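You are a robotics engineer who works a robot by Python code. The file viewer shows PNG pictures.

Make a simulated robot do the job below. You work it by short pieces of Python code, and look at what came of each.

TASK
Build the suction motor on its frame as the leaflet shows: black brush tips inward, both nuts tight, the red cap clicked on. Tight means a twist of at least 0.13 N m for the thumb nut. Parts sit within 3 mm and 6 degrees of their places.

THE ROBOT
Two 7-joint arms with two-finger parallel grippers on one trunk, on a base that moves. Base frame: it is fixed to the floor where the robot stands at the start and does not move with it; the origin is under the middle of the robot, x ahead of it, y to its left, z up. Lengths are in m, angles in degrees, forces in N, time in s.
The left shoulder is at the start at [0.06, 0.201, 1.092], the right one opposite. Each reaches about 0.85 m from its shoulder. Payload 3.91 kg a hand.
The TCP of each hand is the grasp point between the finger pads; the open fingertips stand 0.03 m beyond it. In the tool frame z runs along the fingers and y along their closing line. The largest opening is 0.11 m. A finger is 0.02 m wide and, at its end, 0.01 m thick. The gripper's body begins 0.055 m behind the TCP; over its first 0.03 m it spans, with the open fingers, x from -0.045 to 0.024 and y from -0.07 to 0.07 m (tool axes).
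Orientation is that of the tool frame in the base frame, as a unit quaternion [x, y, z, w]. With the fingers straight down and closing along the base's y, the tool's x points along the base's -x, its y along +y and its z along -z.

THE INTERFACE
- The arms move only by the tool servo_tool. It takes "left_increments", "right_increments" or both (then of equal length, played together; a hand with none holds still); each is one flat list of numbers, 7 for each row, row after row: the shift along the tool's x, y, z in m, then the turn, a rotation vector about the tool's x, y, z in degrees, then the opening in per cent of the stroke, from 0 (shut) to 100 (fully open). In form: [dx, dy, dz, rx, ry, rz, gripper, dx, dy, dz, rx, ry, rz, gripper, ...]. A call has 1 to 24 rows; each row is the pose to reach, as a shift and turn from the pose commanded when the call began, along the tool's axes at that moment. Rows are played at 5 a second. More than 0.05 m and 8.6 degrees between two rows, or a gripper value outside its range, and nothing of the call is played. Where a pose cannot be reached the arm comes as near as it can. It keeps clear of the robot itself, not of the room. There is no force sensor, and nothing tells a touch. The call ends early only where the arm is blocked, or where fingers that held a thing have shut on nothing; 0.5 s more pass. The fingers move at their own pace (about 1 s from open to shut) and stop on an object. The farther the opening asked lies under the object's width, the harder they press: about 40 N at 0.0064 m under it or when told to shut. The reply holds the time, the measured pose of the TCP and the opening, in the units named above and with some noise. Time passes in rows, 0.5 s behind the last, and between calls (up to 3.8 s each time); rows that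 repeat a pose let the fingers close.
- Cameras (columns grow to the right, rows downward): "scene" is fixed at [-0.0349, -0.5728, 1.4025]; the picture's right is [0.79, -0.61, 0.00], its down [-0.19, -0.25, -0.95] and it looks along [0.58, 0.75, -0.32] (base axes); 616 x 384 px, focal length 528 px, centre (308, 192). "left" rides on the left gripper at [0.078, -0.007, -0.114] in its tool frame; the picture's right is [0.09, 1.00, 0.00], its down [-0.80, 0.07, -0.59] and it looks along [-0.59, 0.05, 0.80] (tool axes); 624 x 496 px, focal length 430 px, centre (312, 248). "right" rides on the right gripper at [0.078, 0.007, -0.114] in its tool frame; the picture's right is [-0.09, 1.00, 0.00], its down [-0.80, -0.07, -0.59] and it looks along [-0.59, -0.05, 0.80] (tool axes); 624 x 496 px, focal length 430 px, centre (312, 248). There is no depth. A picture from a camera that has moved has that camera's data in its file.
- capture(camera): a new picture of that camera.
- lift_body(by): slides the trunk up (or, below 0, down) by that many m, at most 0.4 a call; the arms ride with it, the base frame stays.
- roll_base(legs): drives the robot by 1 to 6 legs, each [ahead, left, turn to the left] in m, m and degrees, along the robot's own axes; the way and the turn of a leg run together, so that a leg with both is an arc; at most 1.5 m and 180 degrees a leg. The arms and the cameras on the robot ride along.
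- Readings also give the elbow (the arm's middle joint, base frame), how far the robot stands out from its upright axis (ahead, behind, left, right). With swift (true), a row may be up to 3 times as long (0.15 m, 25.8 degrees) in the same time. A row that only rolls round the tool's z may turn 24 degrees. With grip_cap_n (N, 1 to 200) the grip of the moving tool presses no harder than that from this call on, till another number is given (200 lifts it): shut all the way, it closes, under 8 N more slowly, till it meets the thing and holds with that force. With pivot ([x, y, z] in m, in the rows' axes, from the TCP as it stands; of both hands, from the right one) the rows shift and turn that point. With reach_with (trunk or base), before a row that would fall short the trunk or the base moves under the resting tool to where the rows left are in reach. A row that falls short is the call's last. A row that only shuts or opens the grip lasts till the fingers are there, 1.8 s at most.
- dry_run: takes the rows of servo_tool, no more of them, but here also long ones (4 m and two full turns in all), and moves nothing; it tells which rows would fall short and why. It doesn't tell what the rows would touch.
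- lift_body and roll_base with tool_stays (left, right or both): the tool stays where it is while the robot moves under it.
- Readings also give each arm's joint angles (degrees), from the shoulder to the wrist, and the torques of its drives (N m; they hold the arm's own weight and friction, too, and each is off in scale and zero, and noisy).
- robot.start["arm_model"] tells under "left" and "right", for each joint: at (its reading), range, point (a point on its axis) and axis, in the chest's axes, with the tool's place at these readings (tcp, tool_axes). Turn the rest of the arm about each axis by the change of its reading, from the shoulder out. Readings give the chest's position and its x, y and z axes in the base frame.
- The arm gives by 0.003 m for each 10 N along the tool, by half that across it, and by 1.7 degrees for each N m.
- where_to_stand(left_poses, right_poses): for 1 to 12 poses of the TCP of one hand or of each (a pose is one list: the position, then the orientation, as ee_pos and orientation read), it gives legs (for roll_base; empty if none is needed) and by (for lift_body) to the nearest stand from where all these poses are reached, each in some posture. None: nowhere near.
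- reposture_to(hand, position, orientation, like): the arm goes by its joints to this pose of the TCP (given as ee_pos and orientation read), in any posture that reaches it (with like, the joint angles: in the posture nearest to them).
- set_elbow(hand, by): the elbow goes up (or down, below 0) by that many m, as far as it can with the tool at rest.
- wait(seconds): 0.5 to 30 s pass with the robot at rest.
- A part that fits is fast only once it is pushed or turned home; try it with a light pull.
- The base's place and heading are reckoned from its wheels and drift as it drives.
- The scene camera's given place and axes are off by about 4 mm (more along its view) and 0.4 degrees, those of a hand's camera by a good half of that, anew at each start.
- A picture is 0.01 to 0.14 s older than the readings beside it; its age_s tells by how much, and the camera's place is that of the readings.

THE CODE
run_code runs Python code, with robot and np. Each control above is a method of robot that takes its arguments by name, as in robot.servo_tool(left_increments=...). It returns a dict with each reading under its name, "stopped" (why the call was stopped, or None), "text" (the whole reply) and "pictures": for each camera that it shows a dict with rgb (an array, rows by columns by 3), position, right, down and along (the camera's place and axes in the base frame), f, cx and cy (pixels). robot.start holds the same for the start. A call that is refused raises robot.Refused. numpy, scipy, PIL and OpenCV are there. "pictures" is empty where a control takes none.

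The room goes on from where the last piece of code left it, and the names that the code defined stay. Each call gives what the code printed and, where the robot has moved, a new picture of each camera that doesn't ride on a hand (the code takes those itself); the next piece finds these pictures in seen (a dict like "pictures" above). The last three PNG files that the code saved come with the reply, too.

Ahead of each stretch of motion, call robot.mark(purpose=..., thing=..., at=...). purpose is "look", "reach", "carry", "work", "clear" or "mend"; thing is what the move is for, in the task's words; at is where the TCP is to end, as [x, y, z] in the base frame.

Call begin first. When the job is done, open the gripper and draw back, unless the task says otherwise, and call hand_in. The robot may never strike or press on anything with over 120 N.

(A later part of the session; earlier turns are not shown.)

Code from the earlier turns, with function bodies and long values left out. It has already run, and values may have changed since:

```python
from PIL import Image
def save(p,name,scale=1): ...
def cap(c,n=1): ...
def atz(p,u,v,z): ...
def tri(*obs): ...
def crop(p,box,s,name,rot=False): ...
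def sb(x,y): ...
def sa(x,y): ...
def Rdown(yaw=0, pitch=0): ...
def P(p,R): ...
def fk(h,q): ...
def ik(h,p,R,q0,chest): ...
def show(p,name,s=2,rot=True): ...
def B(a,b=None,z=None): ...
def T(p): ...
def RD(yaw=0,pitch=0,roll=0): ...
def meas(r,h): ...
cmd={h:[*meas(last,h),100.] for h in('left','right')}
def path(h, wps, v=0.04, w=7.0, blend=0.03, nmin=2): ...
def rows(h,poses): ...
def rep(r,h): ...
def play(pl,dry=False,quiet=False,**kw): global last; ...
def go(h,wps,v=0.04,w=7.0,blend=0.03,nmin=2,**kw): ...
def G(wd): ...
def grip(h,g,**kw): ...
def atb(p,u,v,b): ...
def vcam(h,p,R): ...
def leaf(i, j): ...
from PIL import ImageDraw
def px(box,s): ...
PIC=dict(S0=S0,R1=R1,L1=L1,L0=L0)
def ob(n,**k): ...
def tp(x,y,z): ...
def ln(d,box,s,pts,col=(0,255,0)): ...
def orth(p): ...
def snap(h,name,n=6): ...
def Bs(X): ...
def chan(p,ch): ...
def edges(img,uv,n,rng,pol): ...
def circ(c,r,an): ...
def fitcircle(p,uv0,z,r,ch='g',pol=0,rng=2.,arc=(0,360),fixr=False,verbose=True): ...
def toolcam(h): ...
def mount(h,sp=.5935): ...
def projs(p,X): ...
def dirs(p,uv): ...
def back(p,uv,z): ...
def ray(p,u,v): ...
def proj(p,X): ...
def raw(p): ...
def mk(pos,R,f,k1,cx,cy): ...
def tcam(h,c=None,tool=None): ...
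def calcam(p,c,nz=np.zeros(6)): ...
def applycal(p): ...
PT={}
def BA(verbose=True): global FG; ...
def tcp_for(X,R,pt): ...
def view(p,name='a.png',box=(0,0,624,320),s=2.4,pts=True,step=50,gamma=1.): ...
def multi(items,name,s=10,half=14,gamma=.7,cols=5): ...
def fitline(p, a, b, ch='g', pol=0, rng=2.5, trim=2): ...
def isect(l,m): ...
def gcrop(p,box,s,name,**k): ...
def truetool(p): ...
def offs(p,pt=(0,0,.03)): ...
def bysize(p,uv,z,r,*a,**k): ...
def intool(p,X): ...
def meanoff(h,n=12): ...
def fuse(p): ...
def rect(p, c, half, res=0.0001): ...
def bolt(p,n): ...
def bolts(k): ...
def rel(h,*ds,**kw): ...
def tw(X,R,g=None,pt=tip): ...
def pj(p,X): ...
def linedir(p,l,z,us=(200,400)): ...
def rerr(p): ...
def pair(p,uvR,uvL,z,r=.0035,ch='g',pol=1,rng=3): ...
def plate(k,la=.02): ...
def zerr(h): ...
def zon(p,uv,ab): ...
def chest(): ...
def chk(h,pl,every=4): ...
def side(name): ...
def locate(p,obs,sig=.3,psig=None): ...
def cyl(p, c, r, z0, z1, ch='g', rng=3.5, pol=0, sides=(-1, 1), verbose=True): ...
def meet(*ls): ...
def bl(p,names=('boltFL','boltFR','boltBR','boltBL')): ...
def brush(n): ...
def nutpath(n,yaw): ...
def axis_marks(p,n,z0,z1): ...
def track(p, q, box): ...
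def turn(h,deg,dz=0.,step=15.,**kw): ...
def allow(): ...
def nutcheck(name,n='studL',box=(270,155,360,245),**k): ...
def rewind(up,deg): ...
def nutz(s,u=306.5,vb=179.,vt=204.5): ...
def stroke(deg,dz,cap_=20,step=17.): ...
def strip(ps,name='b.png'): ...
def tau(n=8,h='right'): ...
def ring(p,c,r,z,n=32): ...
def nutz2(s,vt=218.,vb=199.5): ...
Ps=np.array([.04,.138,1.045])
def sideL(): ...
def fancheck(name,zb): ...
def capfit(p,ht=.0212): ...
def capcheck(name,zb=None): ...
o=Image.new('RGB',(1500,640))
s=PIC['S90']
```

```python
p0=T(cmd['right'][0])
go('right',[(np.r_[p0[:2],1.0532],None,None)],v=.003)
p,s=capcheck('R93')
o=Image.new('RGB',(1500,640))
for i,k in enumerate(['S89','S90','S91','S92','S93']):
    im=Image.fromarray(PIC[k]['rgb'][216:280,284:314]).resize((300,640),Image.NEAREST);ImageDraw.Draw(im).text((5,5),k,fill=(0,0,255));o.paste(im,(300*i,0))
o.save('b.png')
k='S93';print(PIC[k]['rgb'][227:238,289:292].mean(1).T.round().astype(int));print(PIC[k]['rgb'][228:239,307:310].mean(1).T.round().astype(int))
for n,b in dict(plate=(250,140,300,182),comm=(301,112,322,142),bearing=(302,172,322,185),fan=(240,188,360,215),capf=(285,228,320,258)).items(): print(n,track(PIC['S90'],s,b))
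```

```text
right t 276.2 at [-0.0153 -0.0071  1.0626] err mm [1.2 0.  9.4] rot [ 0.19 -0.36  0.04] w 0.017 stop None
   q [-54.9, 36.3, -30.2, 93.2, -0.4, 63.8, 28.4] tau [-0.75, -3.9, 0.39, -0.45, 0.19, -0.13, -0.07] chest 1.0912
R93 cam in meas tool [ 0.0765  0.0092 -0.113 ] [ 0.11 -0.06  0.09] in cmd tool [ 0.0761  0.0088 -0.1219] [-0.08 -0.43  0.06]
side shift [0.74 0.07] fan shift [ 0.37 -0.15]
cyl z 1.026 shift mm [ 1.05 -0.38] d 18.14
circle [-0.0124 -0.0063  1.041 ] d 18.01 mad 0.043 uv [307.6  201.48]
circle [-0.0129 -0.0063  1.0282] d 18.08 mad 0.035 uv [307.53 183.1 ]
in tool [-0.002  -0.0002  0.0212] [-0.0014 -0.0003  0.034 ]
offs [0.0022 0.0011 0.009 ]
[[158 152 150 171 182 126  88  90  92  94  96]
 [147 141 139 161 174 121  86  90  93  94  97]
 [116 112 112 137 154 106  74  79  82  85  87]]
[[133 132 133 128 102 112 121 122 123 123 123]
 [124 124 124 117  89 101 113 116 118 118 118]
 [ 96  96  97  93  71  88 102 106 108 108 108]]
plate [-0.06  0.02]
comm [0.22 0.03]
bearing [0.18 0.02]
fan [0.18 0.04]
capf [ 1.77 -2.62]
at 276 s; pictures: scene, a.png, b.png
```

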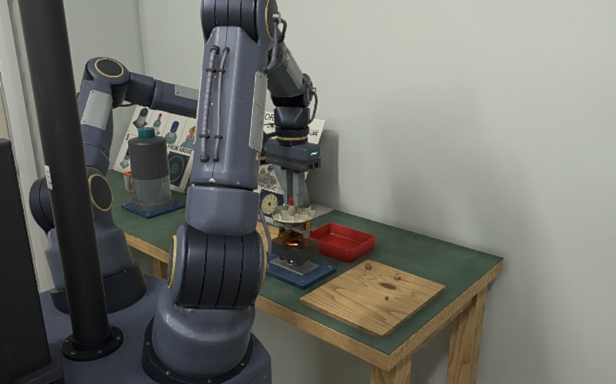

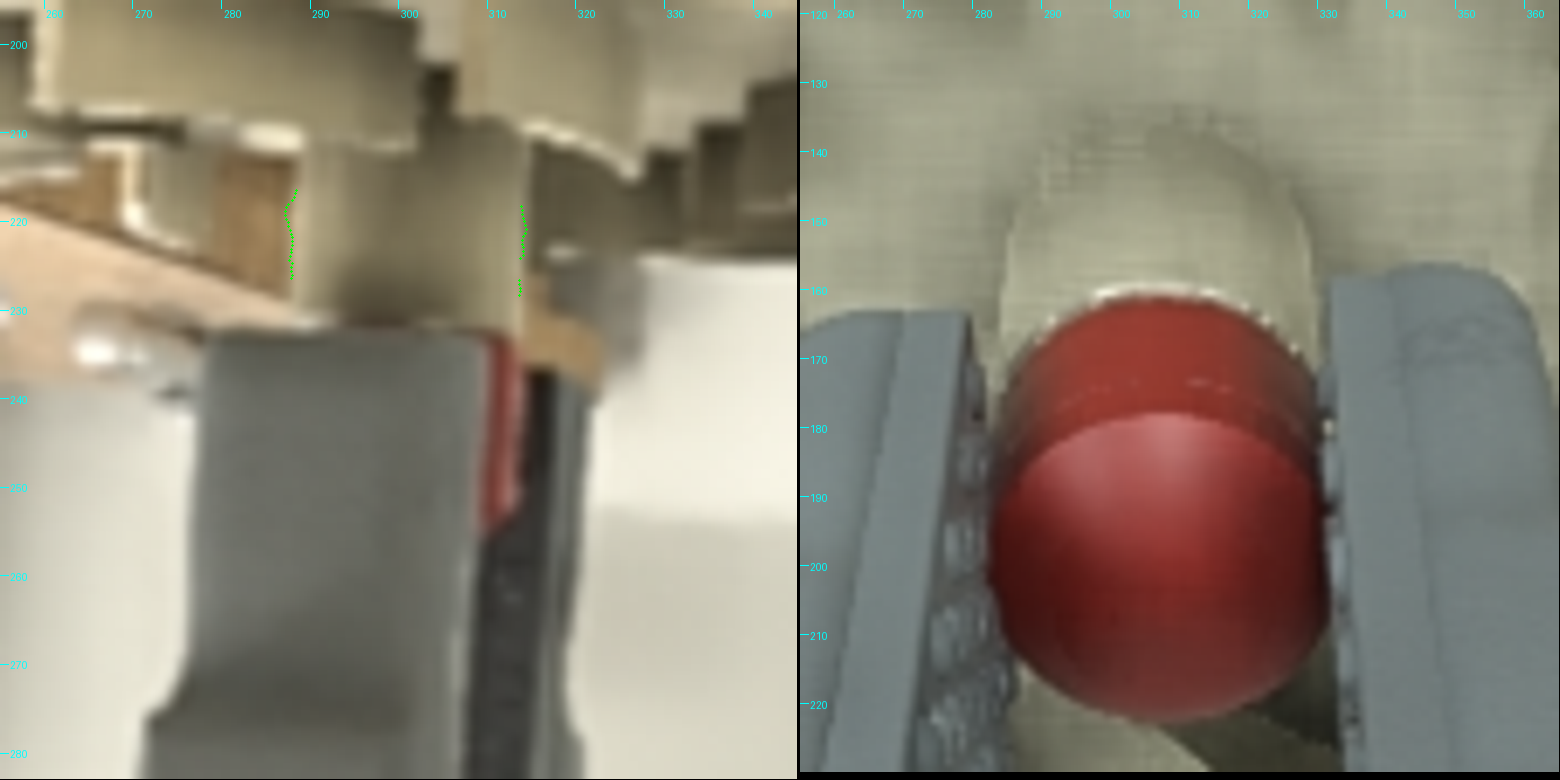

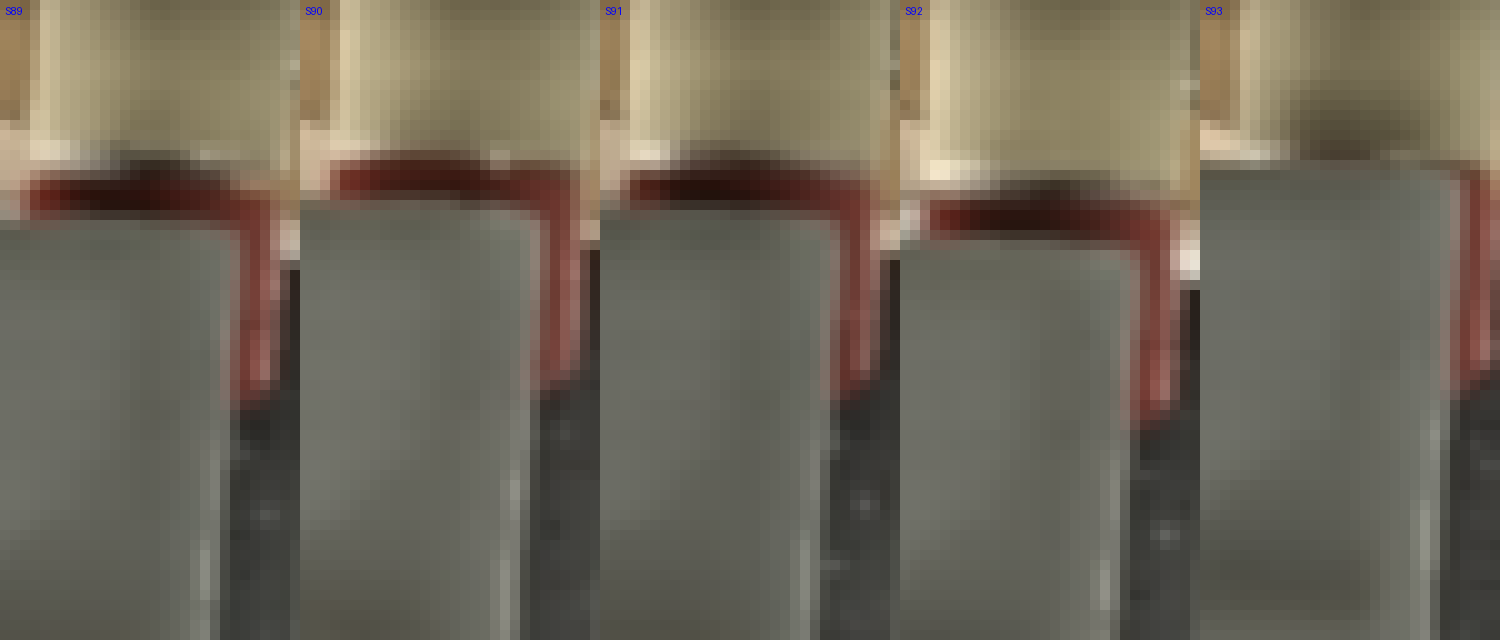

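```python
p0=T(cmd['right'][0]);R=cmd['right'][1]
robot.mark(purpose='clear',thing='red cap',at=B(np.r_[p0[:2],1.083]).tolist())
pl=[(B(np.r_[p0[:2],z]),R,g) for z,g in[(1.058,0),(1.0615,0),(1.0615,G(.027)),(1.066,G(.027)),(1.077,G(.027)),(1.083,G(.027))]]
play({'right':pl})
p=fuse(snap('right','R94'));s=sideL();PIC['S94']=s
o=Image.new('RGB',(1560,780));o.paste(gcrop(s,(270,208,330,267),13.2,None),(0,0));o.paste(gcrop(p,(255,105,365,217),6.9,None),(800,0));o.save('a.png')
for u in(290,295,300,305,309): print(u);print(s['rgb'][226:238,u-1:u+2].mean(1).T.round().astype(int))
```

```text
right t 278.0 at [-0.0146 -0.0071  1.0835] err mm [ 1.9 -0.   0.5] rot [ 0.1  -0.13  0.04] w 0.0267 stop None
   q [-55.7, 34.5, -30.3, 91.4, -1.0, 67.5, 29.1] tau [-3.98, -13.19, -0.02, -5.89, -0.01, 0.07, 0.0] chest 1.0908
R94 cam in meas tool [ 0.0767  0.0081 -0.1128] [ 0.05 -0.07  0.09] in cmd tool [ 0.0751  0.0078 -0.1131] [-0.05 -0.2   0.06]
290
[[200 202 202 218 246 223 167 144 154 157 156 154]
 [187 188 189 204 231 189 104  56  53  52  52  52]
 [151 152 153 171 202 166  87  42  41  42  42  42]]
295
[[165 166 165 181 210 182 135 125 133 134 134 133]
 [154 155 154 169 191 148  80  51  50  49  49  50]
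 [119 120 119 136 161 124  63  39  39  39  39  40]]
300
[[148 149 149 159 171 134 109 117 122 123 123 122]
 [137 139 139 147 154 102  56  49  49  48  48  48]
 [104 106 105 114 125  81  42  39  40  39  39  38]]
305
[[152 155 157 160 159 127 107 119 127 126 126 125]
 [142 145 147 150 144  99  60  55  56  55  54  53]
 [109 111 113 117 114  76  44  44  47  46  45  45]]
309
[[156 158 159 161 162 149 114 111 121 122 124 124]
 [147 149 150 151 151 131  82  63  63  62  63  62]
 [114 115 116 117 120 104  62  49  52  52  53  53]]
at 278 s; pictures: scene, a.png
```

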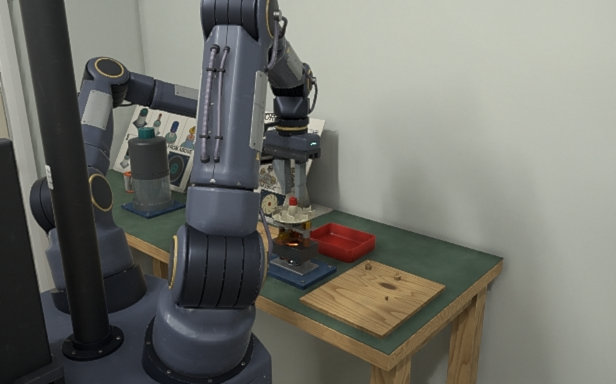

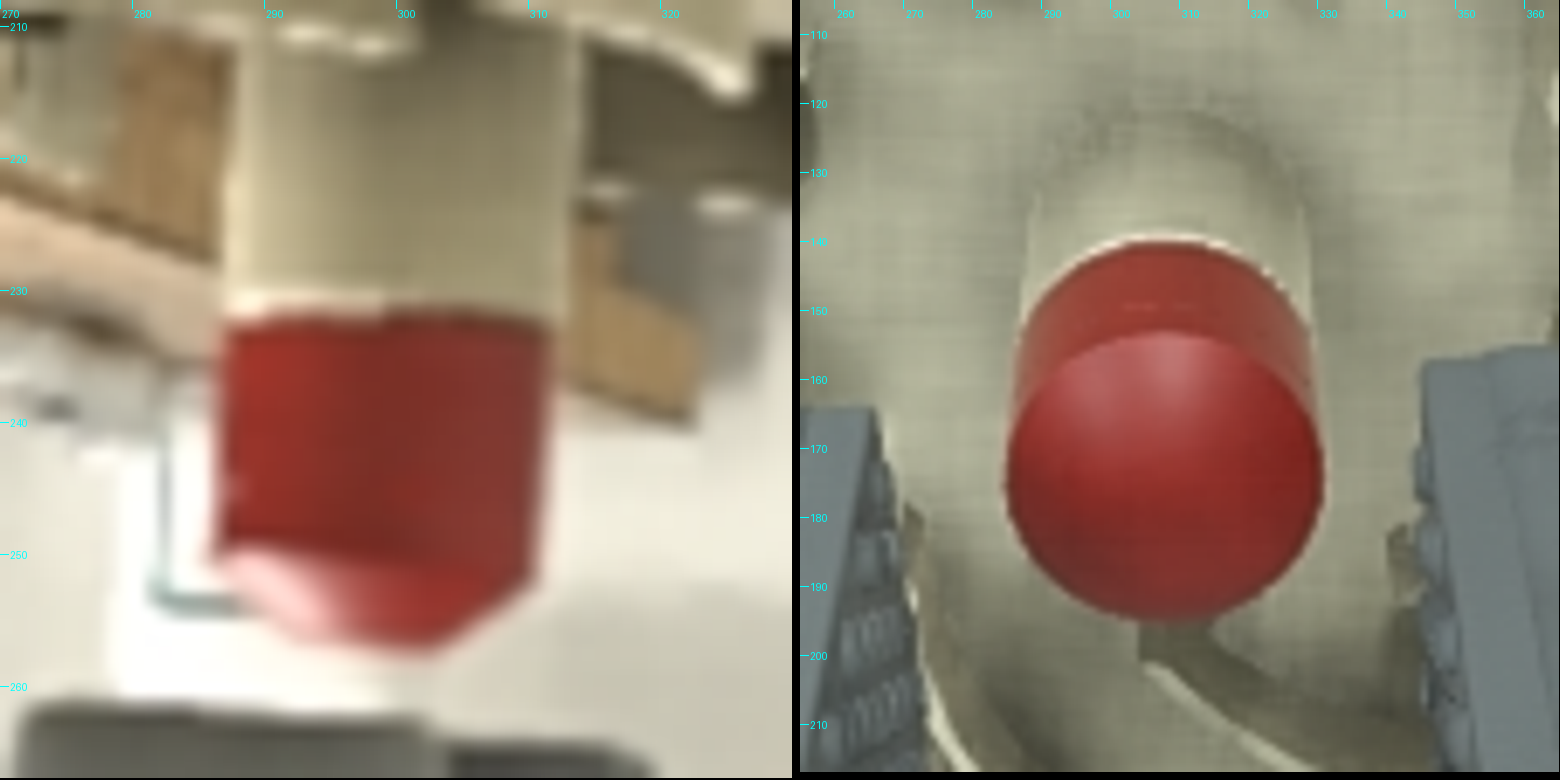

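```python
p0=T(cmd['right'][0]);R=cmd['right'][1];xy=p0[:2]+[-.0008,0]
robot.mark(purpose='work',thing='red cap',at=B(np.r_[xy,1.0795]).tolist())
pl=[(B(np.r_[xy,z]),R,0) for z in[1.083,1.080,1.076,1.072,1.068,1.065,1.0635]]
play({'right':pl})
s=sideL();PIC['S95']=s
o=Image.new('RGB',(1580,780));o.paste(gcrop(PIC['S94'],(270,208,330,267),13.1,None),(0,0));o.paste(gcrop(s,(270,208,330,267),13.1,None),(790,0));o.save('a.png')
for u in(290,300,309): print(u);print(s['rgb'][226:238,u-1:u+2].mean(1).T.round().astype(int))
for n,b in dict(plate=(250,140,300,182),bearing=(302,172,322,185),fan=(240,188,360,215),cap=(283,226,315,252)).items(): print(n,track(PIC['S94'],s,b))
```

```text
right t 280.1 at [-0.0138 -0.0061  1.0794] err mm [ 3.5  1.  15.9] rot [ 0.4  -0.61  0.04] w 0.0 stop None
   q [-55.3, 35.0, -30.0, 91.8, -0.9, 66.1, 29.0] tau [1.48, 4.34, 0.82, 2.54, 0.34, -0.71, -0.05] chest 1.0932
290
[[206 207 206 213 231 219 174 153 162 162 159 161]
 [192 193 192 198 213 187 119  77  74  71  69  70]
 [156 158 157 166 183 163 100  63  62  59  58  60]]
300
[[153 153 154 160 160 126 110 120 124 125 125 125]
 [142 143 143 148 142  91  55  51  50  50  50  50]
 [108 108 109 115 113  69  41  41  42  41  41  41]]
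309
[[164 166 166 168 172 166 129 120 132 136 137 137]
 [154 155 156 158 161 148  93  62  59  58  58  58]
 [119 120 121 123 127 118  72  48  49  49  49  49]]
plate [0.76 0.25]
bearing [1.06 0.2 ]
fan [1.4  0.15]
cap [ 2.13 -0.36]
at 280 s; pictures: scene, a.png
```

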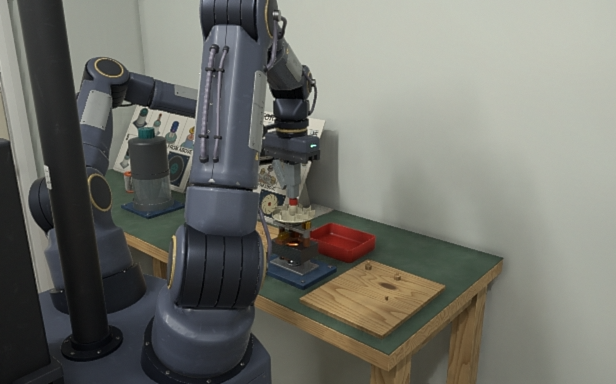

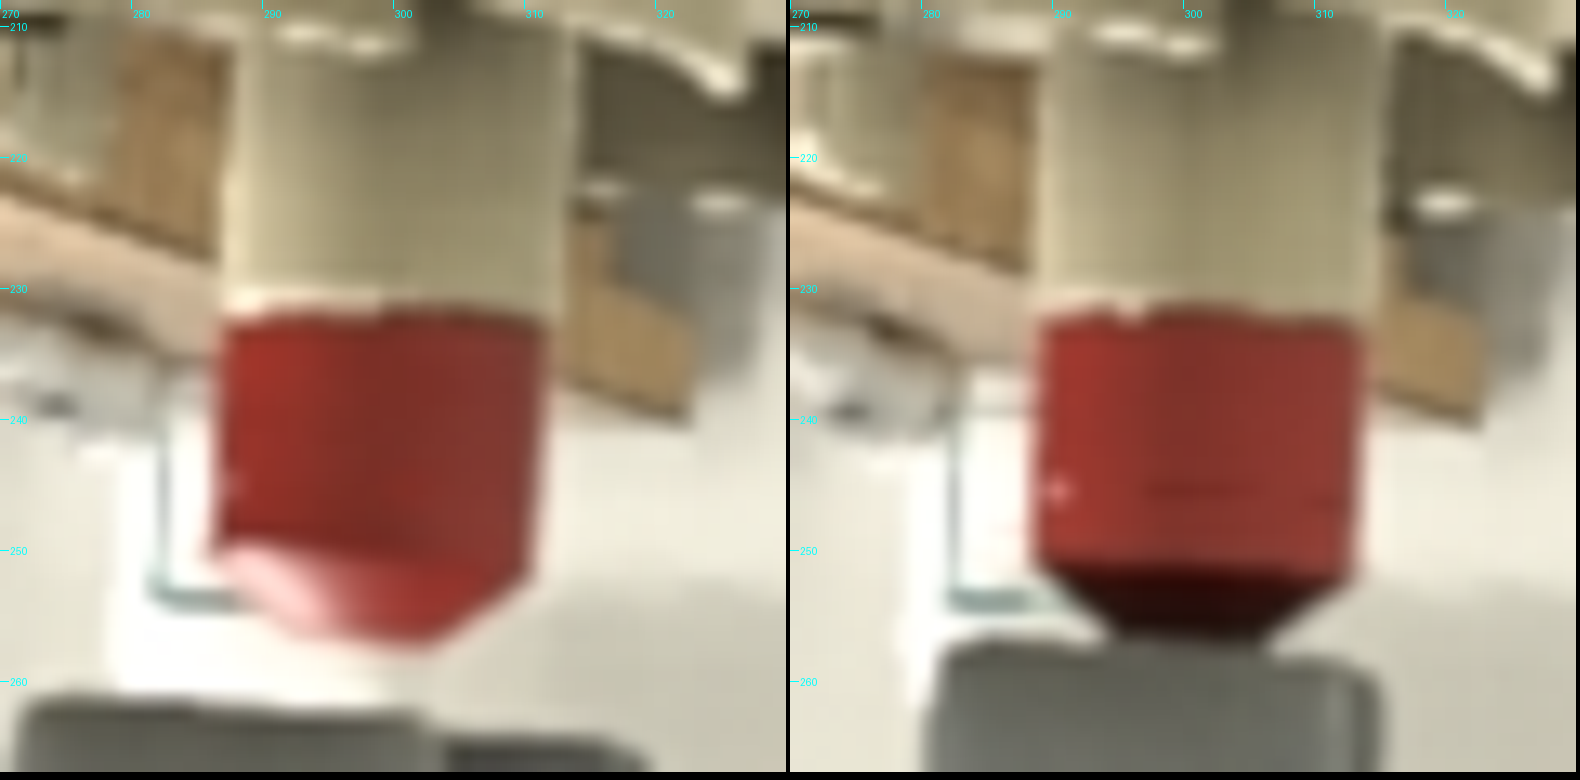

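```python
p0=T(cmd['right'][0]);PE=np.array([-.04,-.19,1.15])
robot.mark(purpose='clear',thing='suction motor',at=B(PE).tolist())
plR=path('right',[(np.r_[p0[:2],1.082],None,0),(np.r_[p0[:2],1.125],None,G(.03)),(PE,None,100)],v=[.008,.02,.035],blend=.02)
plL=path('left',[(Ps+[.02,.08,.01],None,100)],v=.08/(len(plR)-1.5))
play({'right':plR,'left':plL},dry=True)
play({'right':plR,'left':plL})
s=fuse(snap('left','L96'));sc=cap('scene',8)
o=Image.new('RGB',(1560,1000));o.paste(Image.fromarray(s['rgb'][5:275,210:420][::-1,::-1]).resize((778,1000),Image.BICUBIC),(0,0));o.paste(Image.fromarray(sc['rgb'][185:295,252:338]).resize((782,1000),Image.BICUBIC),(778,0));o.save('a.png')
Image.fromarray(cap('right',3)['rgb']).resize((1248,992)).save('b.png')
o=Image.new('RGB',(1232,1536));o.paste(Image.fromarray(robot.start['pictures']['scene']['rgb']).resize((1232,768)),(0,0));o.paste(Image.fromarray(sc['rgb']).resize((1232,768)),(0,768));o.save('c.png')
```

```text
every row is in reach
right t 282.8 at [-0.0402 -0.1908  1.1494] err mm [-0.2 -0.8 -0.6] rot [0.01 0.11 0.15] w 0.1096 stop None
   q [-49.5, 11.2, -38.4, 97.6, -12.9, 78.0, 14.4] tau [-3.11, -4.84, 1.88, -6.15, -0.05, 0.1, 0.01] chest 1.0924
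left t 282.8 at [0.0599 0.2167 1.0545] err mm [-0.1 -1.3 -0.5] rot [-0.07 -0.11  0.03] w 0.1082 stop None
   q [37.9, 46.8, 44.6, 71.6, -3.7, 88.9, -106.4] tau [-5.84, -14.98, 4.89, -3.18, 0.91, 0.06, 0.13] chest 1.0924
L96 cam in meas tool [ 0.0789 -0.0065 -0.1142] [ 0.15 -0.17  0.09] in cmd tool [ 0.0786 -0.0062 -0.1129] [ 0.04 -0.2   0.18]
at 283 s; pictures: scene, a.png, b.png, c.png
```

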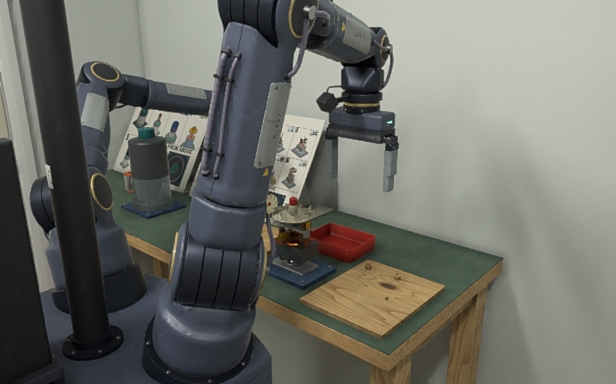

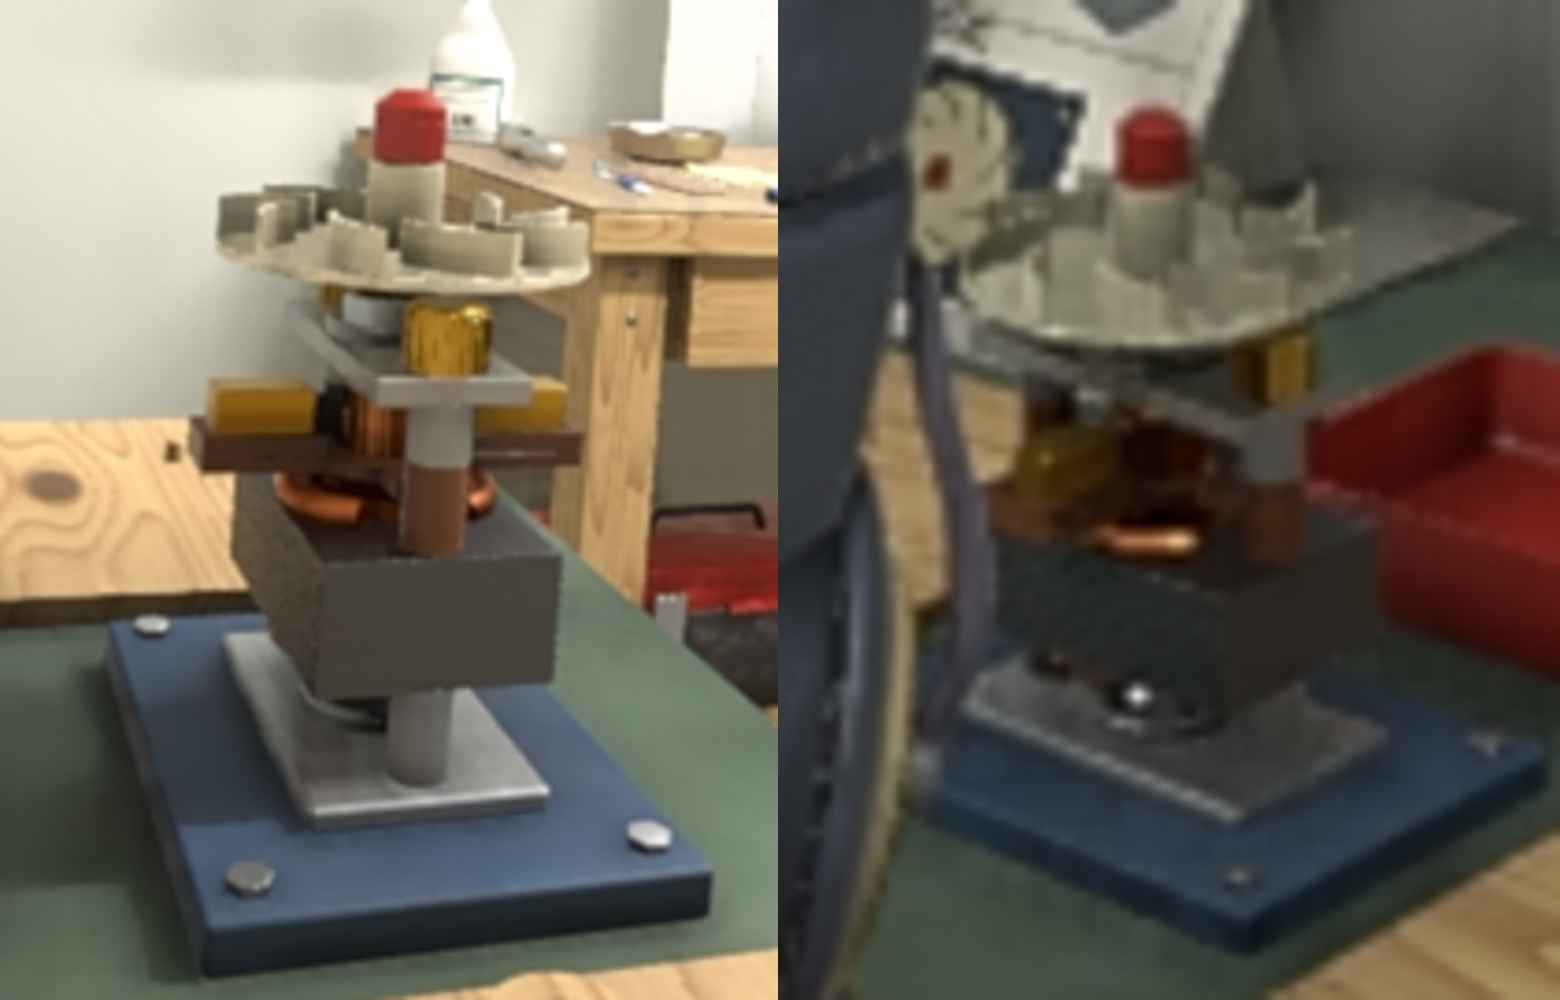

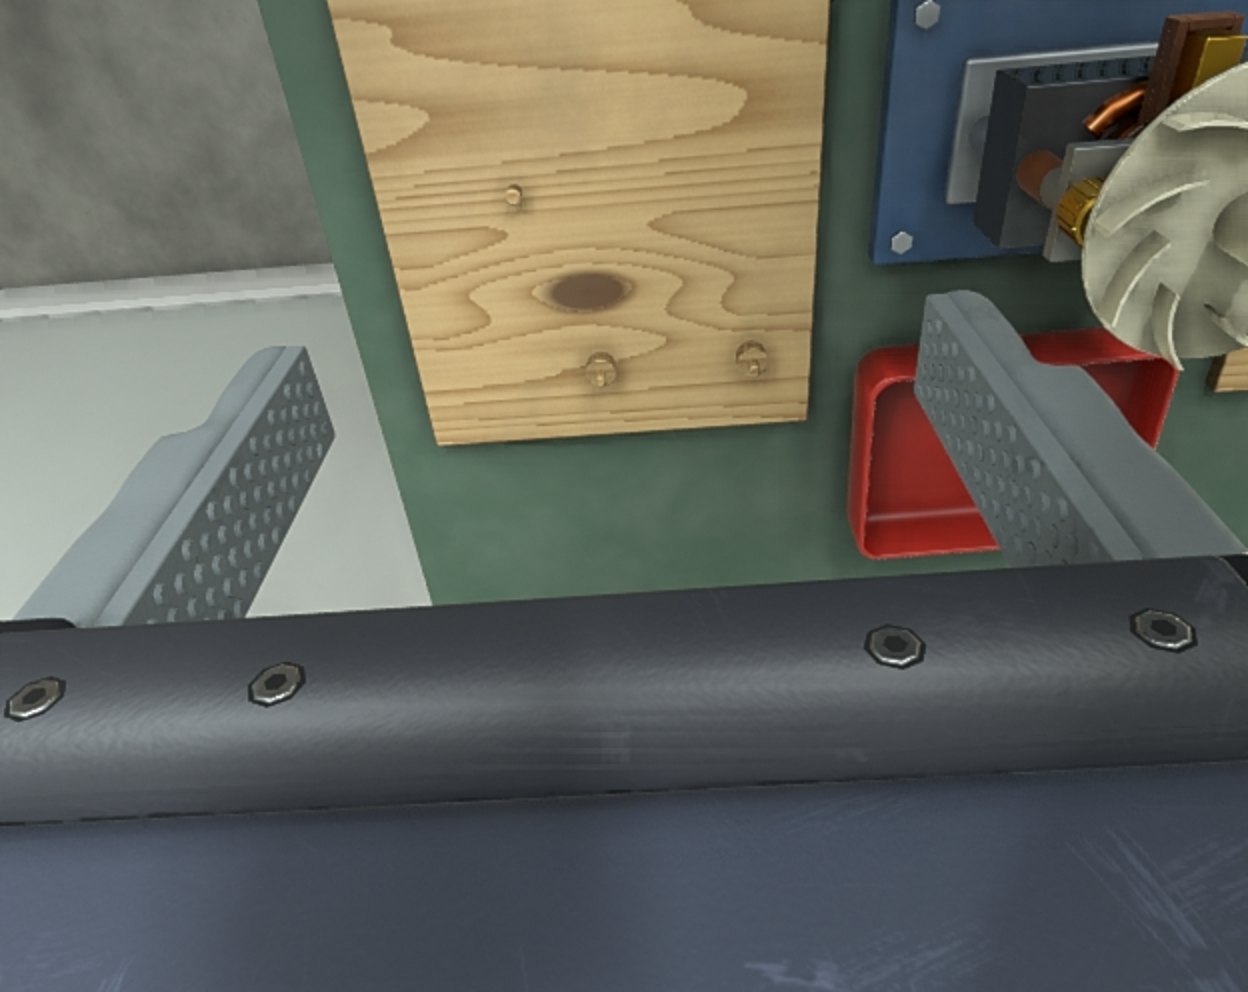

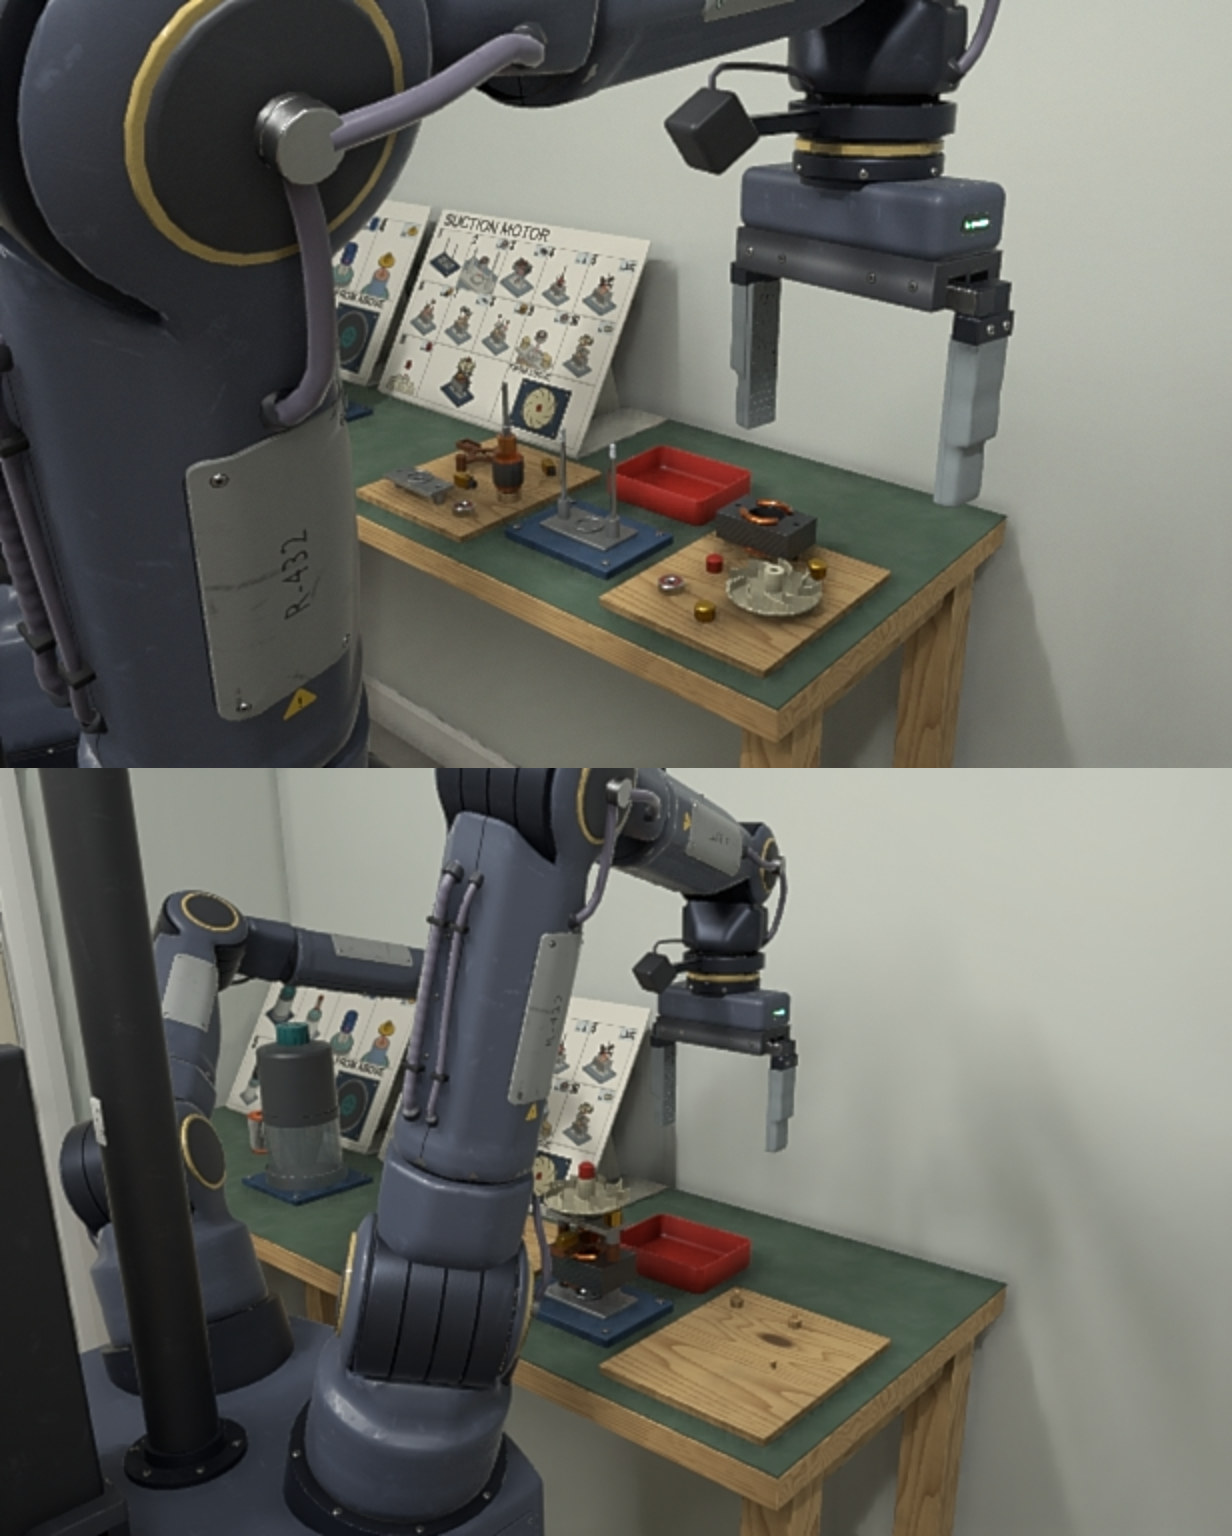

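```python
s=PIC['L96'];c=PT['shaft']
m=ring(s,c,.009,1.032,12)+ring(s,c,.004,1.0495,8)+ring(s,c,.045,1.0105,48)+ring(s,c,.013,.999,16)+ring(s,PT['nutL'],.008,1.004,12)+ring(s,PT['nutR'],.009,.989,12)+[pj(s,n) for n in('boltFL','boltBL','boltBR')]
gcrop(s,(235,130,375,265),8,'a.png',marks=m)
cyl(s,c,.009,1.034,1.043,ch='red',rng=3,pol=-1)
```

```text
cyl z 1.038 shift mm [ 0.84 -0.28] d 17.11
at 283 s; pictures: a.png
```

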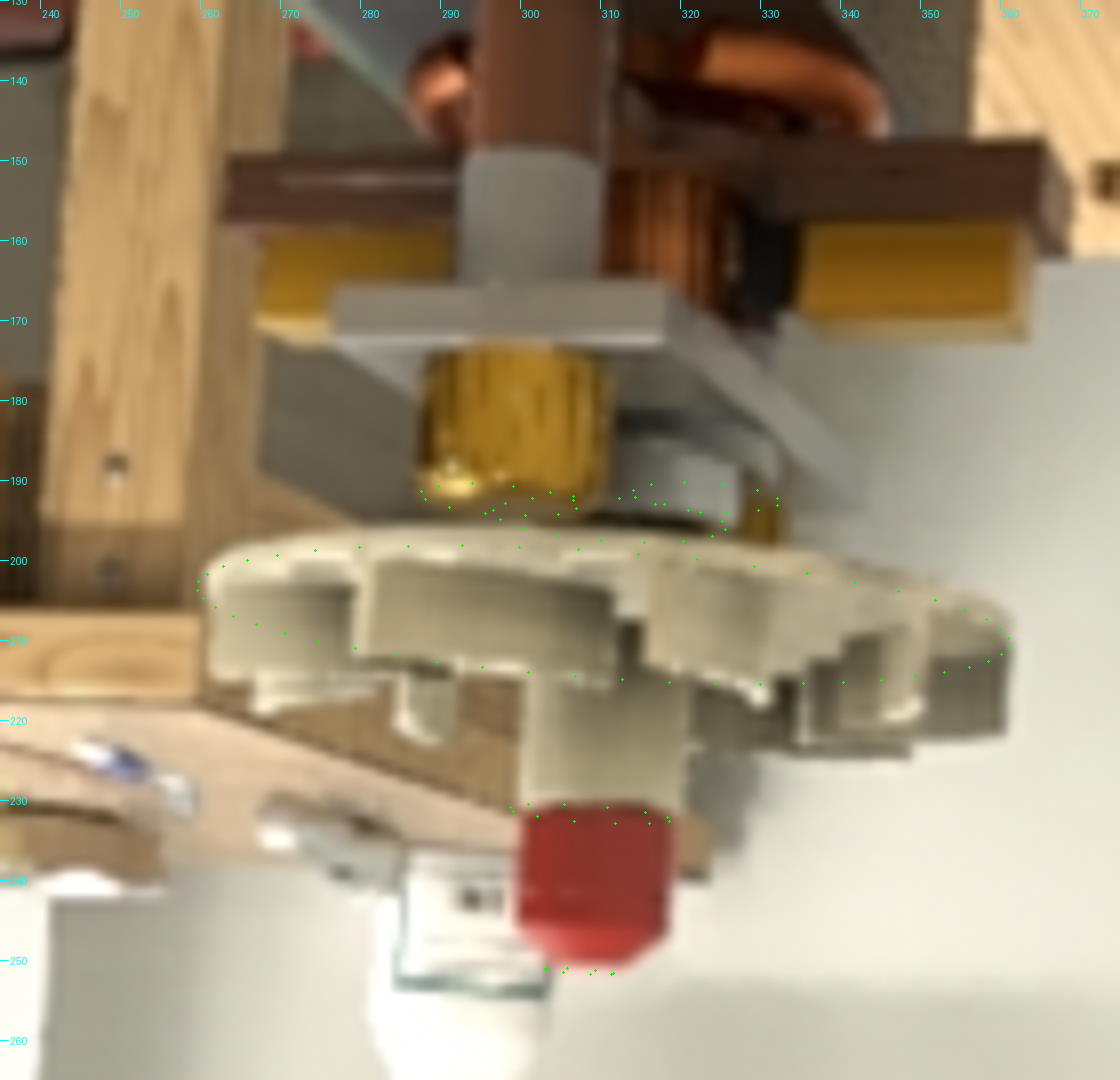

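Request:
hand_in()

```text
Handed in.
```

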